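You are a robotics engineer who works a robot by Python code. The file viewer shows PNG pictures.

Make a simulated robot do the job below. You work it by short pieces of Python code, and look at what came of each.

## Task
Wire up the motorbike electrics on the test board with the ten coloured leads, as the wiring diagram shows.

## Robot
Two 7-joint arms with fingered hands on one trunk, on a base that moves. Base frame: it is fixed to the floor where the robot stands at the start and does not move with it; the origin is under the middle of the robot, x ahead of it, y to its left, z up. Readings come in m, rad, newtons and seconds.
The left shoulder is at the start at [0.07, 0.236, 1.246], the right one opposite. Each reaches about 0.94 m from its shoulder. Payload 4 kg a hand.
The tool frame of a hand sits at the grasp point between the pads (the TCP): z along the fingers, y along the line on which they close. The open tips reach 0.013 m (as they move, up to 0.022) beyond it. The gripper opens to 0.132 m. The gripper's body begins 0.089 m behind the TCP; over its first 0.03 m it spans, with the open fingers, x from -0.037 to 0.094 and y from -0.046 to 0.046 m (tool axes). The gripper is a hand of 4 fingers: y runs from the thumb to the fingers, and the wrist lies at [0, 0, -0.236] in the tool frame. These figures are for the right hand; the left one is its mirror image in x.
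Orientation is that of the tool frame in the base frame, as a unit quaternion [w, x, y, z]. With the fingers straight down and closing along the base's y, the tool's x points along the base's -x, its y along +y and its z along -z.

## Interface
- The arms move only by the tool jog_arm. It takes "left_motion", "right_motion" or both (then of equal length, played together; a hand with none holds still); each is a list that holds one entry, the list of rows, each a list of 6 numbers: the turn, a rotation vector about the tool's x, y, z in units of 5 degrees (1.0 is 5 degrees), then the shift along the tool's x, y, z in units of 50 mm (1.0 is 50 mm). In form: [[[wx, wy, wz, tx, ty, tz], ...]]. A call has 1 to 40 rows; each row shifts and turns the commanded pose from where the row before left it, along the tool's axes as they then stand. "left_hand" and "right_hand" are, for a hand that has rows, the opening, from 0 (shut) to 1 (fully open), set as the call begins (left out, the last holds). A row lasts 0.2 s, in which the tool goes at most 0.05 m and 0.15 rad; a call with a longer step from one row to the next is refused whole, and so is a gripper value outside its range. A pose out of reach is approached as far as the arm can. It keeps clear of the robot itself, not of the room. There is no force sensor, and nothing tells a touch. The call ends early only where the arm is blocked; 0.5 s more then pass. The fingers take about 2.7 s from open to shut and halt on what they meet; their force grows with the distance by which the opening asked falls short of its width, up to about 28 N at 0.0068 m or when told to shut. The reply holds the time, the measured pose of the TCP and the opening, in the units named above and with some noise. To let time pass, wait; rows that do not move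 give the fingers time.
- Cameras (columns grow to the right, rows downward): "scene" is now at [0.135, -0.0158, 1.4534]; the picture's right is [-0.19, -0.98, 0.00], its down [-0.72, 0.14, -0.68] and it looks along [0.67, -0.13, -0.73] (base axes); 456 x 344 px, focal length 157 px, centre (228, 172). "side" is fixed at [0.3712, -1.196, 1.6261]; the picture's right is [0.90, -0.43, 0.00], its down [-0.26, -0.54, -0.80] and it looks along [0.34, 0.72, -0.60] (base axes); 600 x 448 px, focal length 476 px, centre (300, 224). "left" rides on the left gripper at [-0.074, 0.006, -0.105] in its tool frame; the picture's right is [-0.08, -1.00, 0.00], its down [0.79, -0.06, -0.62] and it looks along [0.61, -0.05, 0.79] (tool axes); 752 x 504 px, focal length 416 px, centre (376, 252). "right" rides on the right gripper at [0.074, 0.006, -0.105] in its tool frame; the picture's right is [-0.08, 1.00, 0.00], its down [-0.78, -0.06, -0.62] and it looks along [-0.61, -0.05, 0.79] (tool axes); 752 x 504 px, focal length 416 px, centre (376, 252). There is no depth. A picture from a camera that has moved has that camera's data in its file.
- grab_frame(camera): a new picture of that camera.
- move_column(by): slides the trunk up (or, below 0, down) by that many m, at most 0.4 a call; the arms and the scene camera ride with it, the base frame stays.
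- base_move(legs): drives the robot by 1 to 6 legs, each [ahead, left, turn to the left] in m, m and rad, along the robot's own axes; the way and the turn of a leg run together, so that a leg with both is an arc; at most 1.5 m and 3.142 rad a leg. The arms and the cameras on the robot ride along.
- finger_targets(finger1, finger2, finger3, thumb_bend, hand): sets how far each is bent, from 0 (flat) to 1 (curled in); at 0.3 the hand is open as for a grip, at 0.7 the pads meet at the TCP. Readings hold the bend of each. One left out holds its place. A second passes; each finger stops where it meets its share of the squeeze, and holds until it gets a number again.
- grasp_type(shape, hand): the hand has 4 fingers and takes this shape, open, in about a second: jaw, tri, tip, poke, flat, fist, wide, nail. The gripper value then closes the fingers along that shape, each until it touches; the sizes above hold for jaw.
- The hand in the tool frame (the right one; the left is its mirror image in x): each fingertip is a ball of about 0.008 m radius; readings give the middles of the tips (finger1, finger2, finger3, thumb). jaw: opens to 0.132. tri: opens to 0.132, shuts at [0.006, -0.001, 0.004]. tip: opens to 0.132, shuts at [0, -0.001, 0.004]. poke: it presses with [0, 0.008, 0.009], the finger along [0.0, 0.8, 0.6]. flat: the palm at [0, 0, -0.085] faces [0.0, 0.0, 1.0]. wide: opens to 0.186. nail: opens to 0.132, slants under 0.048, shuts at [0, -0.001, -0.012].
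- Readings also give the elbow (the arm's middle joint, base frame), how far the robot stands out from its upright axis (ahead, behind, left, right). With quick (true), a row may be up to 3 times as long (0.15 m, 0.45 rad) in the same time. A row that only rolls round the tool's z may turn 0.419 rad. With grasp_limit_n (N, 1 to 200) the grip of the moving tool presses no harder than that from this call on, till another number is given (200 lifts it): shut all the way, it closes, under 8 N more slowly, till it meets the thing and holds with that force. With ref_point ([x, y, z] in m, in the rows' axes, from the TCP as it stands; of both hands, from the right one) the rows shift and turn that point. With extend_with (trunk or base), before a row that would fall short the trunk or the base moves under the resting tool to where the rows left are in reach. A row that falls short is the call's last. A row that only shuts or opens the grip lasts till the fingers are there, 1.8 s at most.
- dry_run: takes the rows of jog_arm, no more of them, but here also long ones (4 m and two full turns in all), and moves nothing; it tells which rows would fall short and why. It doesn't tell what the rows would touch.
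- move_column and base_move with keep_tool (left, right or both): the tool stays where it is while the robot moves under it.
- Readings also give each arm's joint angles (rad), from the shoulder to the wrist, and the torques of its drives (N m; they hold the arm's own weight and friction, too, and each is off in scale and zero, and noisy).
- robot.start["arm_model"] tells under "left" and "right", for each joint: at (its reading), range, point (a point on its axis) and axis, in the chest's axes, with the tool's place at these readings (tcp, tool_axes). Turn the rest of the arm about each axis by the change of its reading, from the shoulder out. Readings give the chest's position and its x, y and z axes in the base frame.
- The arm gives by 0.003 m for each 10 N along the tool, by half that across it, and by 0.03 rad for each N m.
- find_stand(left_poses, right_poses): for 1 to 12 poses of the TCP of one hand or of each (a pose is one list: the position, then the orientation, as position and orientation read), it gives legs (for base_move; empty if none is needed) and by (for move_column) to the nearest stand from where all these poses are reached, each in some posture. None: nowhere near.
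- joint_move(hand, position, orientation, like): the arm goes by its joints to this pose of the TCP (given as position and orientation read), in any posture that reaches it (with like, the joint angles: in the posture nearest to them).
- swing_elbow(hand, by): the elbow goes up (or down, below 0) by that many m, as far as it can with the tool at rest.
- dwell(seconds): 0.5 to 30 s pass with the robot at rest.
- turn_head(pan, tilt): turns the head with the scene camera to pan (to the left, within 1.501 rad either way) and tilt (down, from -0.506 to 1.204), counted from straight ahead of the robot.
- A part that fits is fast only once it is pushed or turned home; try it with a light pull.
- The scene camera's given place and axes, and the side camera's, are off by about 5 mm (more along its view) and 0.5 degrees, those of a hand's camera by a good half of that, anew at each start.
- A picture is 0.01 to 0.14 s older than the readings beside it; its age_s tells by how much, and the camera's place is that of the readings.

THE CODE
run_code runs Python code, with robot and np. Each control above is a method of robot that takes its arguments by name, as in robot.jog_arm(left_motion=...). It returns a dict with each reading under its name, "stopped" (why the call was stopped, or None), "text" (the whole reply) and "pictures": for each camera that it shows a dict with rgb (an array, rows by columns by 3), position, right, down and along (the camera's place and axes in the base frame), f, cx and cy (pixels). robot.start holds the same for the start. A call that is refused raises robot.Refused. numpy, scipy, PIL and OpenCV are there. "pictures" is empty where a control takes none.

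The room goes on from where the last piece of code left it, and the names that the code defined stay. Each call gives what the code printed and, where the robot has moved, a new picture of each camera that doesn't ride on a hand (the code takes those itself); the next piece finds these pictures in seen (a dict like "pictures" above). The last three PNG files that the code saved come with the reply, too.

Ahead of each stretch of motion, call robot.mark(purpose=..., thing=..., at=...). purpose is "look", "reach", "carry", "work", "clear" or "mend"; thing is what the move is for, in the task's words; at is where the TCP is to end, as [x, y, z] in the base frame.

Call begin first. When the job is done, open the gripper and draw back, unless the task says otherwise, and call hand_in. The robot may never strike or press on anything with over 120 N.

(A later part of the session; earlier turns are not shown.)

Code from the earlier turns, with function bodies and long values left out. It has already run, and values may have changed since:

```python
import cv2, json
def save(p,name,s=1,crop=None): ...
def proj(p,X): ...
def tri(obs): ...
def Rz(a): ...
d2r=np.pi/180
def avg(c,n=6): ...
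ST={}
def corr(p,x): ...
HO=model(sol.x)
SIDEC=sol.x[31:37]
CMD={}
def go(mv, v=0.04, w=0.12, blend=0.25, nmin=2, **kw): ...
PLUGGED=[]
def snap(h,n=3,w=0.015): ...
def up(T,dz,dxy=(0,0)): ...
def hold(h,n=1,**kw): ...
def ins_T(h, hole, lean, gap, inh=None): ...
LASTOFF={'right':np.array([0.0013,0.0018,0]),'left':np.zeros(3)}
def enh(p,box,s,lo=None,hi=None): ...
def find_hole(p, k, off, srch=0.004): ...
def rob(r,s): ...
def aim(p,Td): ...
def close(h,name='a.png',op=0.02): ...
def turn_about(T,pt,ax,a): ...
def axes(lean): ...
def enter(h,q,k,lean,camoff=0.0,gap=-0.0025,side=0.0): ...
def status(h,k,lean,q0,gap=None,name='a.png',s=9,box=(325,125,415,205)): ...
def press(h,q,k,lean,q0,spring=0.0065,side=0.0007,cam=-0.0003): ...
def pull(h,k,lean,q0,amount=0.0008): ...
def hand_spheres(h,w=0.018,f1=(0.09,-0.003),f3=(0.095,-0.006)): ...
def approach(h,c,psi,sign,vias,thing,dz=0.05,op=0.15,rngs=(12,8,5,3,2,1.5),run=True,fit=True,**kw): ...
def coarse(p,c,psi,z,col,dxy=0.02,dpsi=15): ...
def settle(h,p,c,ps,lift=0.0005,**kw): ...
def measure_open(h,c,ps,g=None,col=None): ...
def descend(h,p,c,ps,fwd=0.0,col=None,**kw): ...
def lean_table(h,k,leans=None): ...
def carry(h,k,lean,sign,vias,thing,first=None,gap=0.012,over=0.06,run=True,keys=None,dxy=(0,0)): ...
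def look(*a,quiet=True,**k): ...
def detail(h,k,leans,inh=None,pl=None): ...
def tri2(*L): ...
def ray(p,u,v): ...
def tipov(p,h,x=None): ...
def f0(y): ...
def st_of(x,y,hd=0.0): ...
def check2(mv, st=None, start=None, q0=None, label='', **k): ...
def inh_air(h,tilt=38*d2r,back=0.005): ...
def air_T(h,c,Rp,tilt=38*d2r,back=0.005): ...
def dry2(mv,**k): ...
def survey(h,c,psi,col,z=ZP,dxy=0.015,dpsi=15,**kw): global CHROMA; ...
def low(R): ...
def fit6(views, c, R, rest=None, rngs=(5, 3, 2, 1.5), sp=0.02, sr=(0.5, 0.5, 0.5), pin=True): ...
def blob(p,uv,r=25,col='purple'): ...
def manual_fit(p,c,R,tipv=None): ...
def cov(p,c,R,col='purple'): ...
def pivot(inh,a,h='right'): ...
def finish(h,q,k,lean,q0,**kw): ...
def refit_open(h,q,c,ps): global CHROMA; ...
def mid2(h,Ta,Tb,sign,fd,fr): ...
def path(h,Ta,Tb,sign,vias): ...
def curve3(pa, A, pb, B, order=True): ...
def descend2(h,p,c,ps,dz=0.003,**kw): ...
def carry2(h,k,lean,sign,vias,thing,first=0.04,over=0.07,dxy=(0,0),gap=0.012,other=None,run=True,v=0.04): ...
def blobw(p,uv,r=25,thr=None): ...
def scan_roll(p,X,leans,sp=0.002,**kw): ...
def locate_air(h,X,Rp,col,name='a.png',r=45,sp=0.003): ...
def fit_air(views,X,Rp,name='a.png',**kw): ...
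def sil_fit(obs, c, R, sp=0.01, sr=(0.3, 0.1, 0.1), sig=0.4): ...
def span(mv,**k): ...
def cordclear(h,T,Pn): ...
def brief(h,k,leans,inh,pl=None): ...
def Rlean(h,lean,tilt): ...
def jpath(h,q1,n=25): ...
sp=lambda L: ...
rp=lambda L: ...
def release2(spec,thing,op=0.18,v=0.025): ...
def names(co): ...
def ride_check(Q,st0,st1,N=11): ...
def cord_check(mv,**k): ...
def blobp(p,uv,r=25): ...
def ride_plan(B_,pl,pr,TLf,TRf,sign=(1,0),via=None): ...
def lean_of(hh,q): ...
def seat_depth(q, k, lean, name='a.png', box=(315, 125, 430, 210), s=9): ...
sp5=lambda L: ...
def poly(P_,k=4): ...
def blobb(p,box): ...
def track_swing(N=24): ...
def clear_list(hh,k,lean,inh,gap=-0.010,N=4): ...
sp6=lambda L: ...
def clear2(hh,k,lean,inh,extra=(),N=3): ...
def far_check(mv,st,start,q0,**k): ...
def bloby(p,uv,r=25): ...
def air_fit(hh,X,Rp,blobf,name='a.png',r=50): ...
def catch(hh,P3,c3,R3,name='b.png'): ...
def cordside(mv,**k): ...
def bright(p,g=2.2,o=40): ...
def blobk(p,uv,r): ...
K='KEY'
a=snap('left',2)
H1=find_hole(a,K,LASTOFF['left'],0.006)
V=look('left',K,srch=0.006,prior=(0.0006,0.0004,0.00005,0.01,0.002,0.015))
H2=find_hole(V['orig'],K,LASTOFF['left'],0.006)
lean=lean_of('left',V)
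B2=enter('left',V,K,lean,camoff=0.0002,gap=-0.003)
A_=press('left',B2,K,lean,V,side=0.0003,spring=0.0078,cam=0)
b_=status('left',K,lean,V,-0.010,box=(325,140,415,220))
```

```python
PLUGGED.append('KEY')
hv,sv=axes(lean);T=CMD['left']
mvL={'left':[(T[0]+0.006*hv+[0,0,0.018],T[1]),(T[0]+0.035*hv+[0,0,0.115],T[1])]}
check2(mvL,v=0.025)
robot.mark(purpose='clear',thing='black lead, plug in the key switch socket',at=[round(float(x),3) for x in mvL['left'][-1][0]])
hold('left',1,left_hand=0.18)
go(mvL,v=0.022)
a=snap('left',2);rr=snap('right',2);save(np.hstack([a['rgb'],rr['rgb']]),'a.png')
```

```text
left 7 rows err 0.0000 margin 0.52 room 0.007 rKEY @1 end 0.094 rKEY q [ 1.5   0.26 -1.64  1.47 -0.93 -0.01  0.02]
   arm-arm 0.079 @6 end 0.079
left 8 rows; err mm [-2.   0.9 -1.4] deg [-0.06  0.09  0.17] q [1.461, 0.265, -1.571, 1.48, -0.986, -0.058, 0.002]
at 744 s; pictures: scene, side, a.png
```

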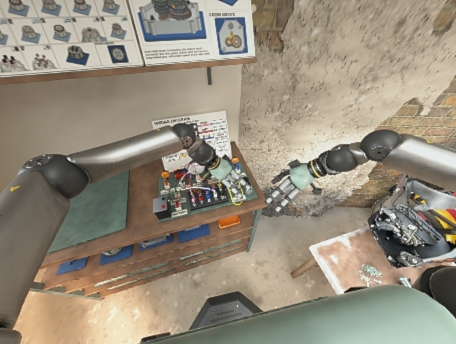

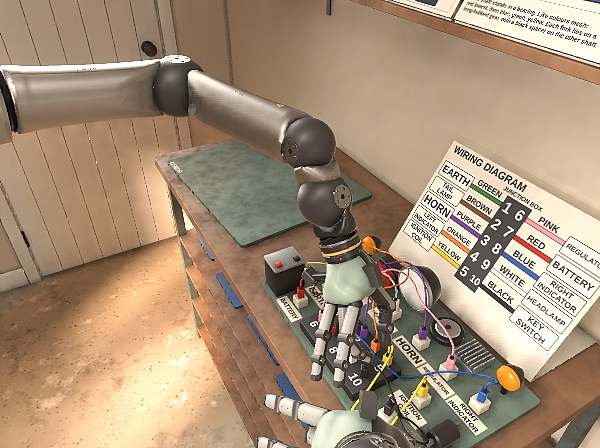

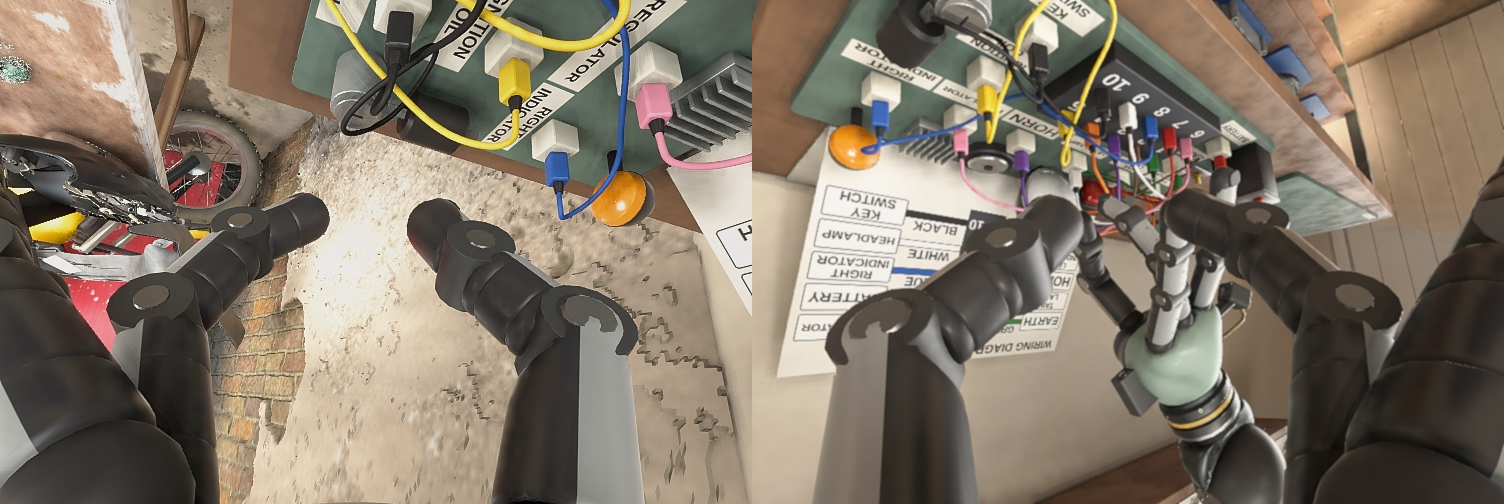

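```python
TLe=(np.array([0.53,-0.44,1.12]),Rz(18*d2r)@CMD['left'][1]);TRe=(np.array([0.47,-1.0,1.08]),Rz(-8*d2r)@CMD['right'][1])
mv={'left':[(CMD['left'][0]+[-0.05,0.09,0.07],Rz(5*d2r)@CMD['left'][1]),TLe],'right':[TRe]}
check2(mv);cord_check({'left':mv['left']})
print(dry2(mv) if False else '')
```

```text
left 13 rows err 0.0000 margin 0.15 room 0.115 rJ10 @1 end 0.164 battery q [ 1.72  1.53 -1.68  2.36 -1.06  0.1   0.01]
 right 13 rows err 0.0000 margin 0.11 room 0.198 key @1 end 0.217 table q [ 1.04  1.81 -1.36  2.4  -0.62  0.11 -0.3 ]
   arm-arm 0.082 @0 end 0.341
  cords left [61, 85, 119, 140, 147, 151, 158, 164, 174, 190, 210, 228, 238]
at 744 s; pictures: none, as the robot has not moved
```

```python
TLe=(np.array([0.60,-0.47,1.16]),Rz(12*d2r)@CMD['left'][1]);TRe=(np.array([0.515,-1.03,1.07]),Rz(-8*d2r)@CMD['right'][1])
mv={'left':[(CMD['left'][0]+[-0.02,0.08,0.08],Rz(4*d2r)@CMD['left'][1]),TLe],'right':[TRe]}
check2(mv);cord_check({'left':mv['left']})
robot.mark(purpose='clear',thing='the wired test board',at=[round(float(x),3) for x in TLe[0]])
go(mv,v=0.035,left_hand=1.0,right_hand=1.0)
S=corr(avg('side'),SIDEC);a=snap('left',3);rr=snap('right',3)
save(enh(S,(255,215,555,448),5),'a.png');save(np.hstack([a['rgb'],rr['rgb']]),'b.png');print(ST['left_opening'],ST['right_opening'])
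```

```text
left 12 rows err 0.0000 margin 0.38 room 0.120 rJ10 @1 end 0.175 term q [ 1.86  1.28 -1.73  2.13 -1.09  0.23 -0.02]
 right 12 rows err 0.0000 margin 0.29 room 0.191 table @10 end 0.190 table q [ 1.05  1.71 -1.34  2.22 -0.67  0.18 -0.34]
   arm-arm 0.083 @0 end 0.341
  cords left [62, 88, 123, 145, 152, 152, 159, 166, 175, 191, 208, 218]
left 13 rows; err mm [-0.7  0.7 -2.5] deg [-0.06  0.04 -0.12] q [1.604, 1.288, -1.421, 2.128, -1.178, 0.211, -0.04]
right 13 rows; err mm [-0.7  0.4 -1.2] deg [0.15 0.33 0.38] q [1.056, 1.709, -1.33, 2.217, -0.681, 0.19, -0.342]
0.132 0.1318
at 747 s; pictures: scene, side, a.png, b.png
```

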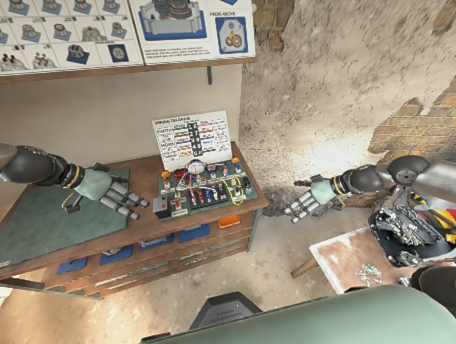

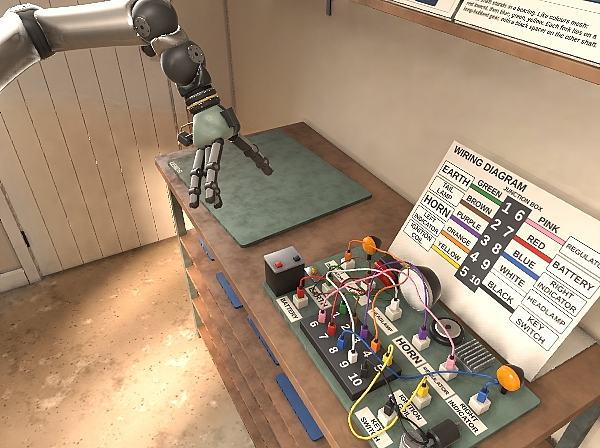

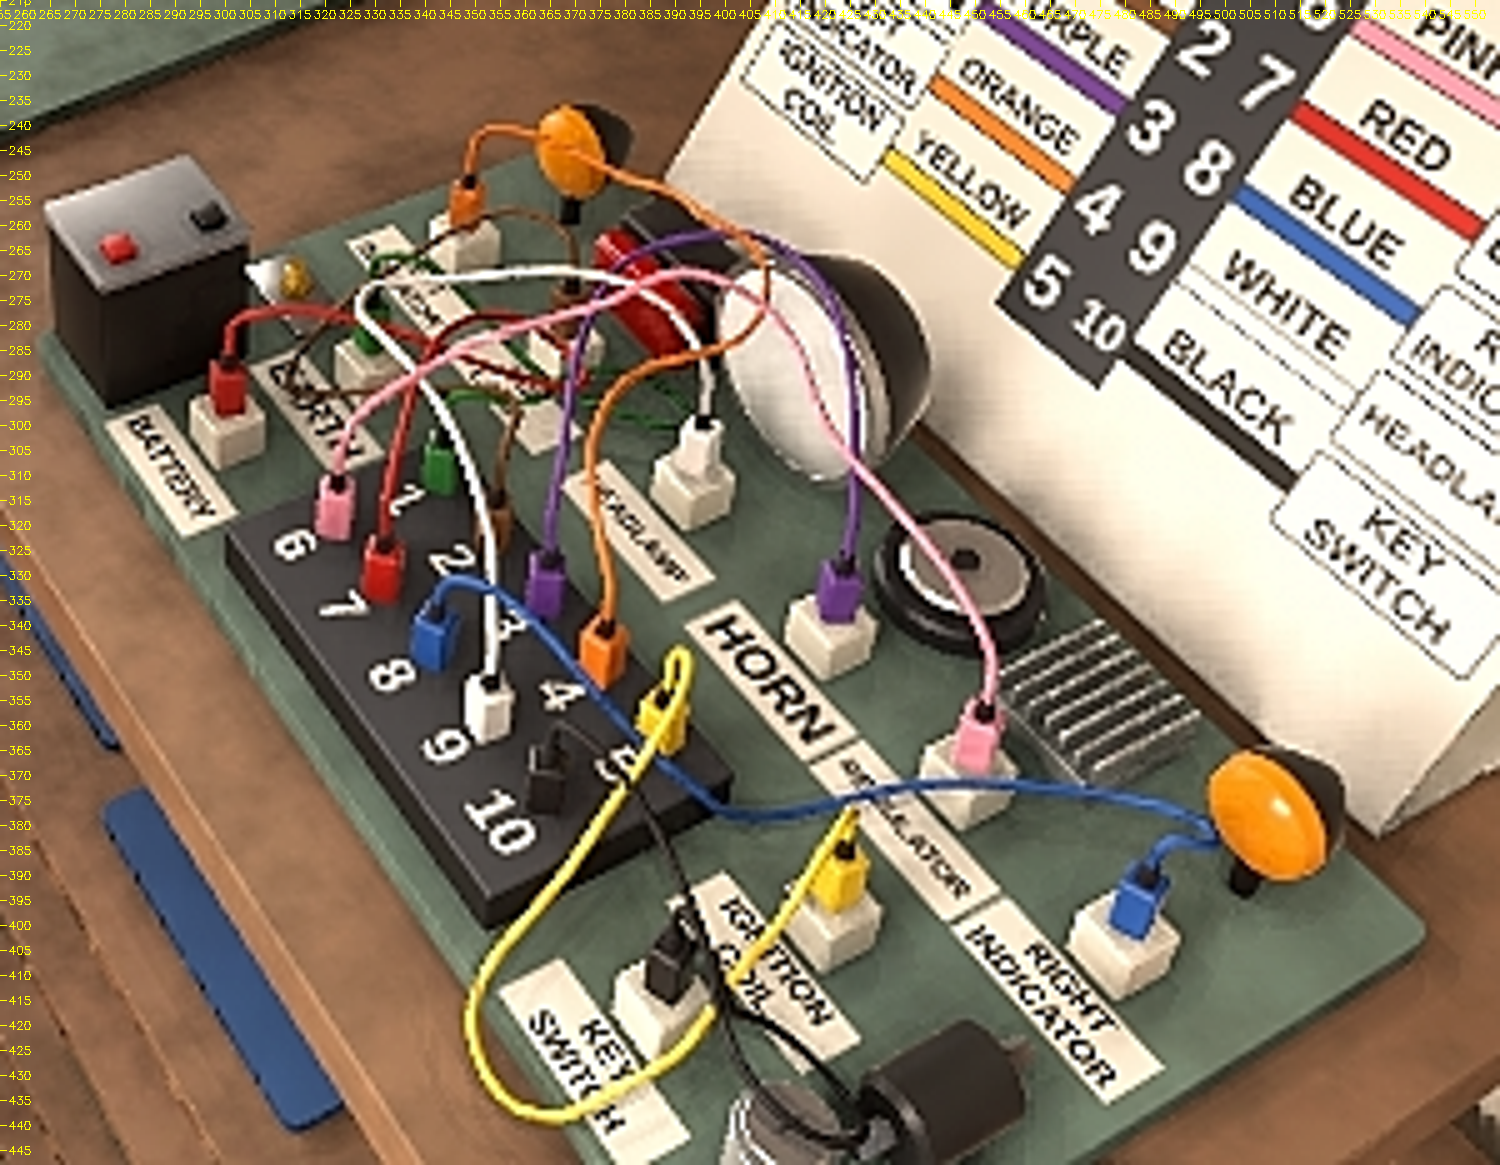

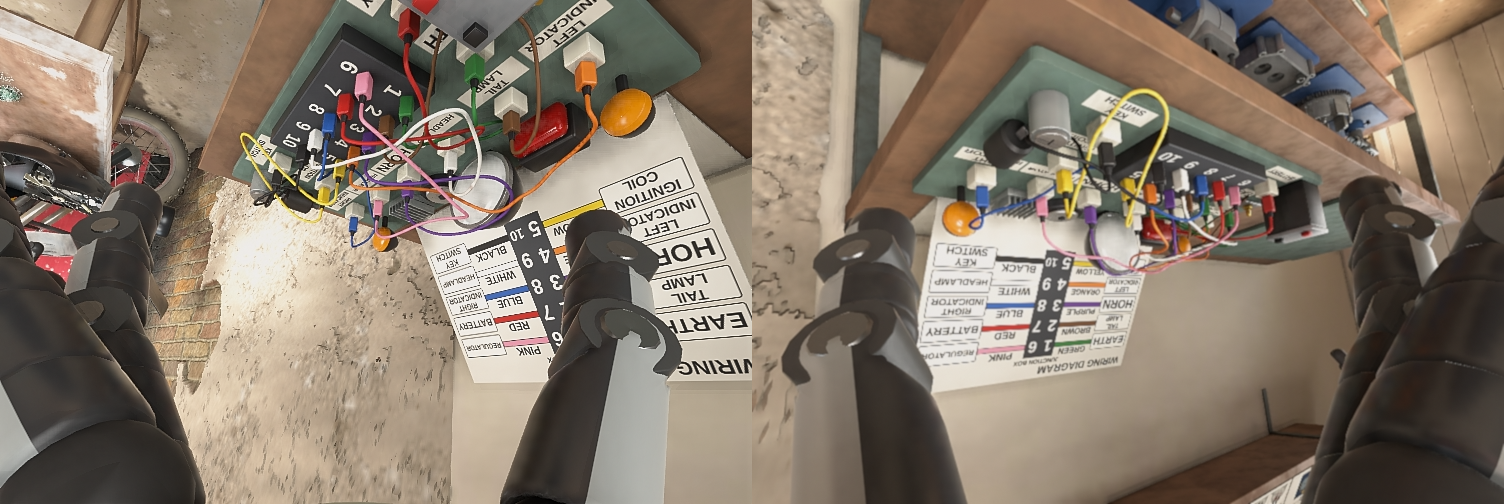

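```python
from PIL import ImageDraw
def tiles(p,name,hw):
    out=[]
    for k in HO:
        uv0=proj(p,HO[k]);uv1=proj(p,HO[k]+[0,0,0.0238]);m=(uv0+uv1)/2;r=max(8,hw*p['f']/((HO[k]-p['position'])@p['along']))
        M=np.array([[r/140,0,m[0]-0.5-r],[0,r/140,m[1]-0.5-r]]);im=cv2.warpAffine(p['rgb'],M,(280,280),flags=cv2.INTER_CUBIC|cv2.WARP_INVERSE_MAP)
        im=np.clip((im/255.)**0.75*255,0,255).astype(np.uint8)
        for uv in(uv0,uv1):cv2.circle(im,tuple(int(x) for x in (uv-m+r)*140/r),2,(0,255,255),-1)
        if p is not S:im=np.ascontiguousarray(im[::-1,::-1])
        cv2.putText(im,k,(4,20),cv2.FONT_HERSHEY_SIMPLEX,0.7,(255,0,255),2);out.append(im)
    save(np.vstack([np.hstack(out[i:i+5]) for i in range(0,20,5)]),name)
print(len(HO),len(set(PLUGGED)))
S=corr(avg('side'),SIDEC);a=snap('left',6);rr=snap('right',6)
tiles(S,'a.png',0.028);tiles(a,'b.png',0.028);tiles(rr,'c.png',0.028)
```

```text
20 20
at 747 s; pictures: a.png, b.png, c.png
```

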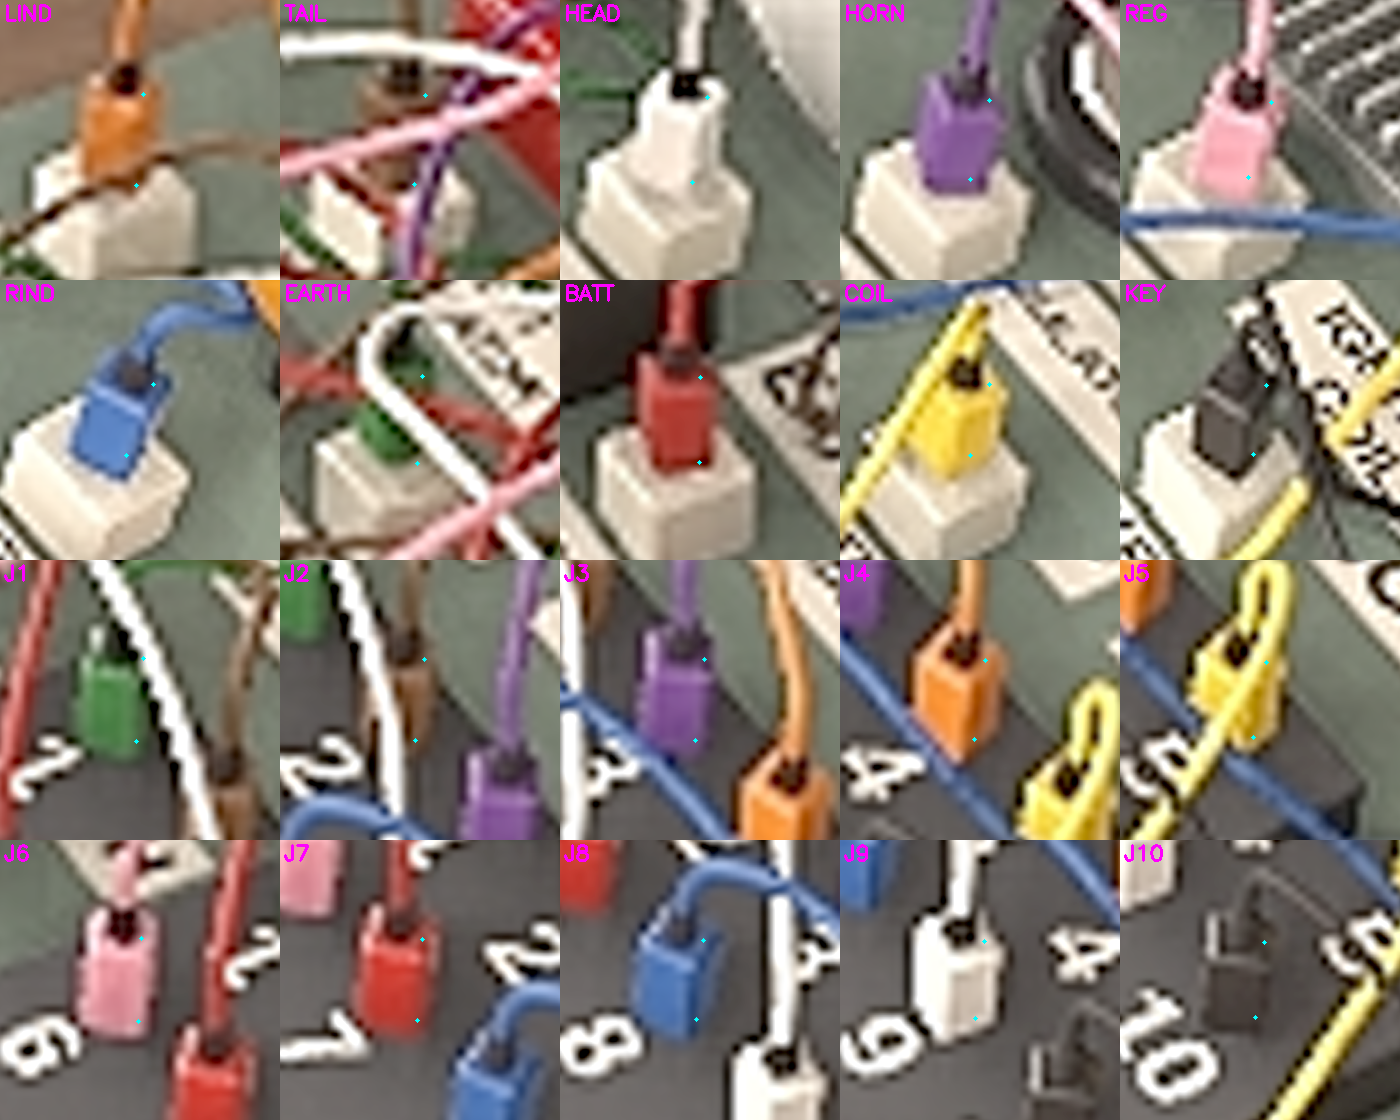

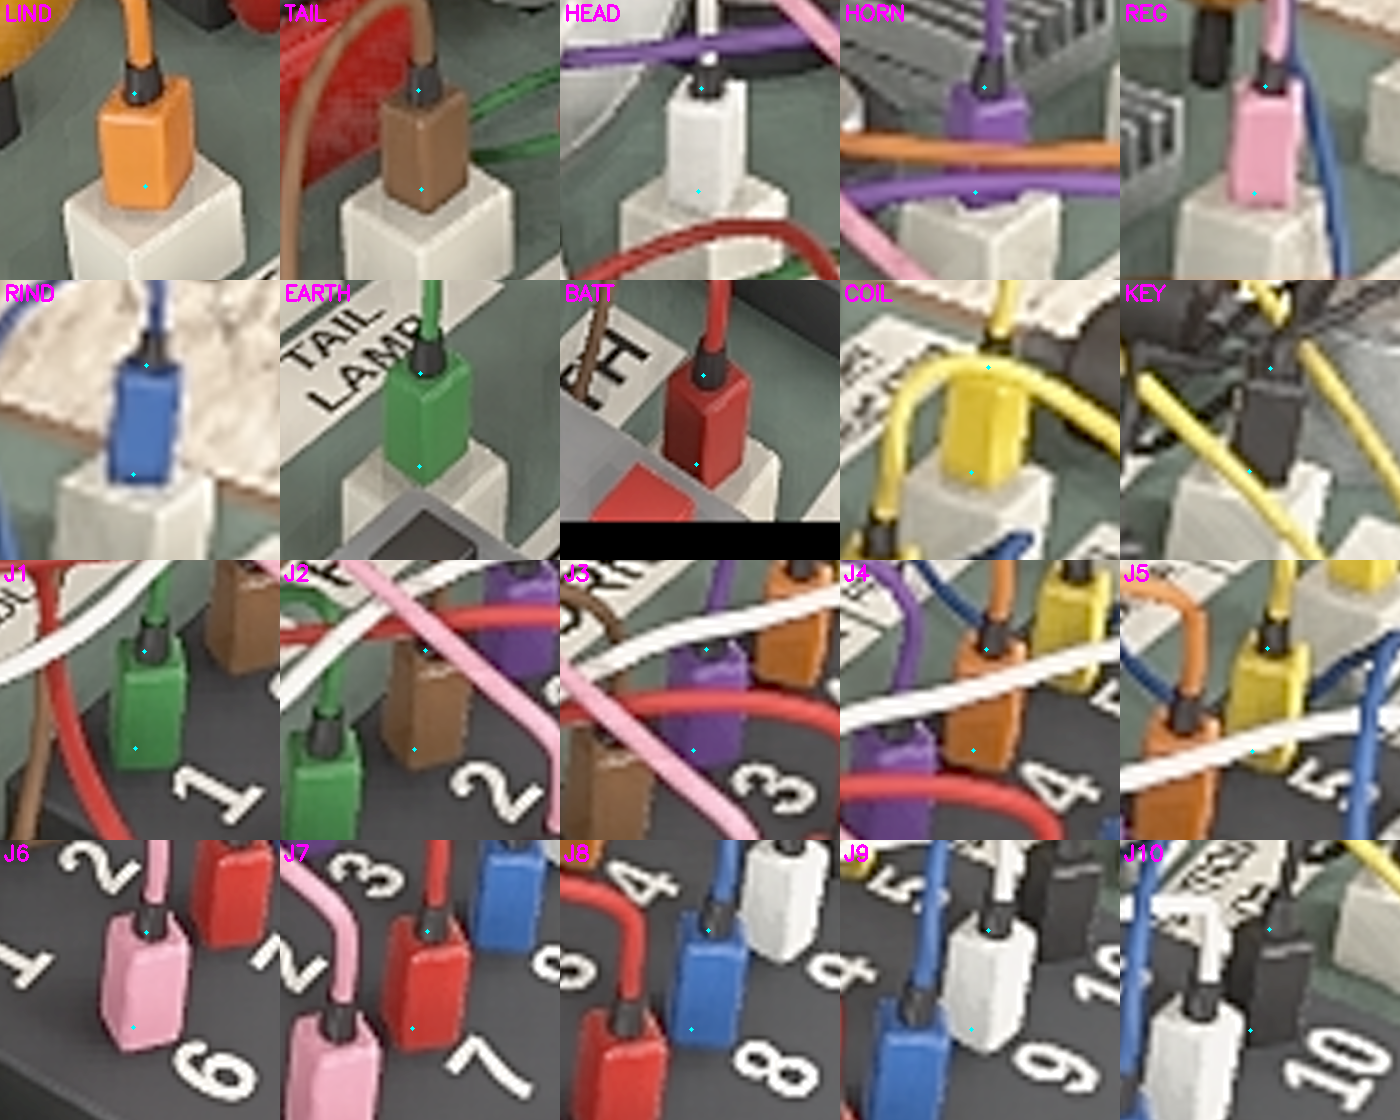

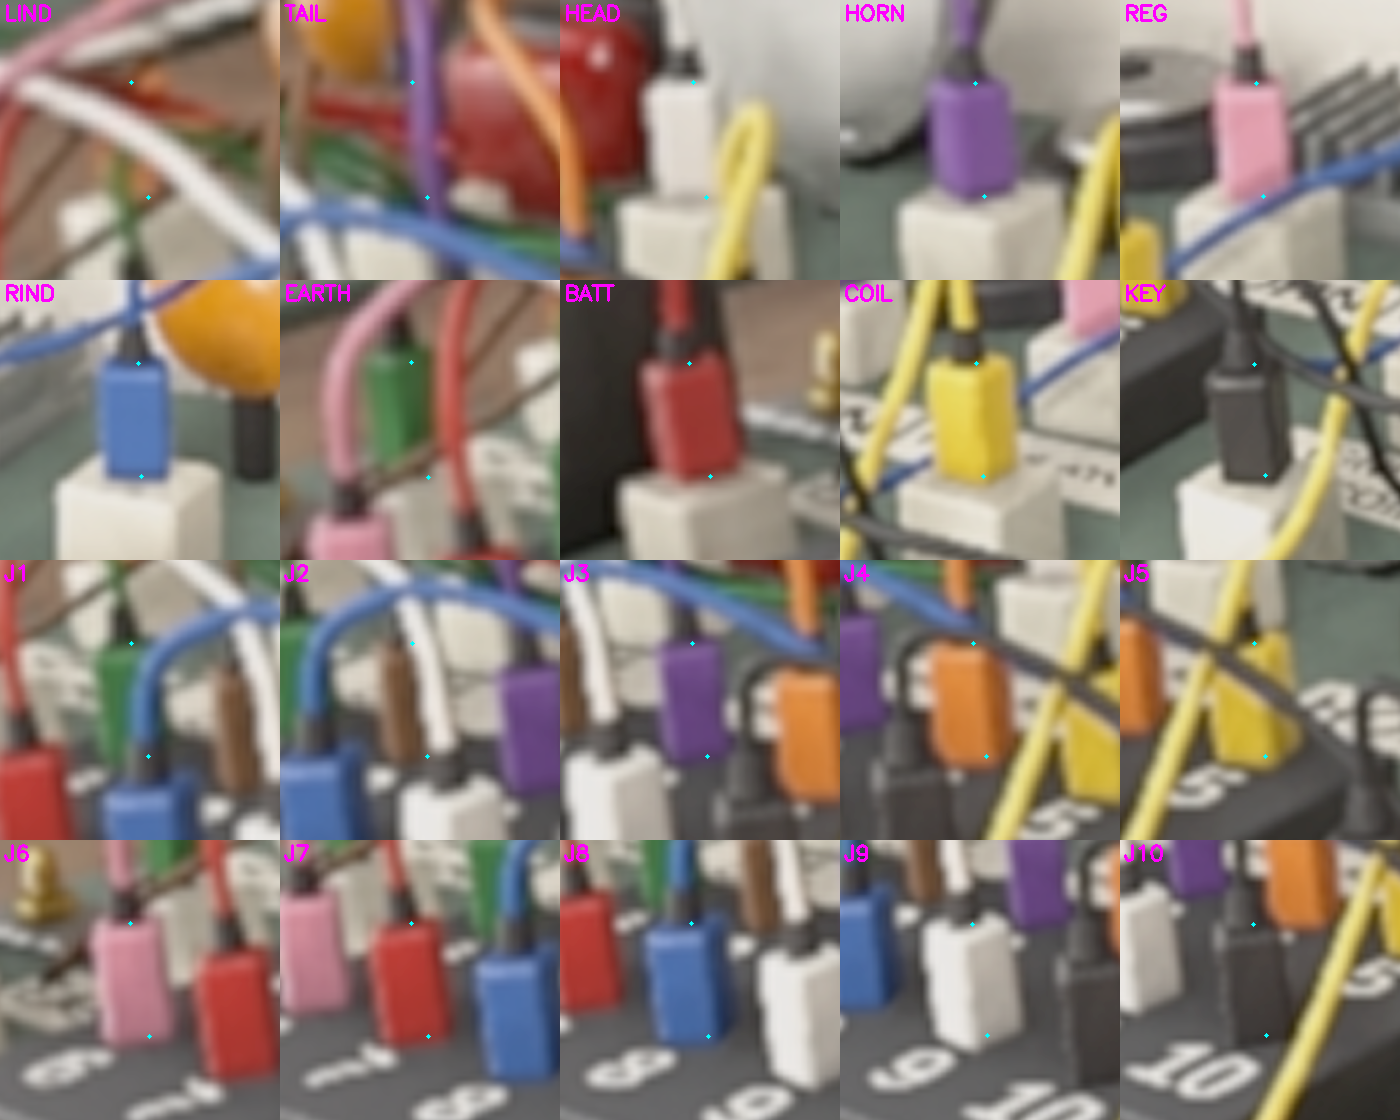

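Request:
hand_in()

```text
Handed in.
```

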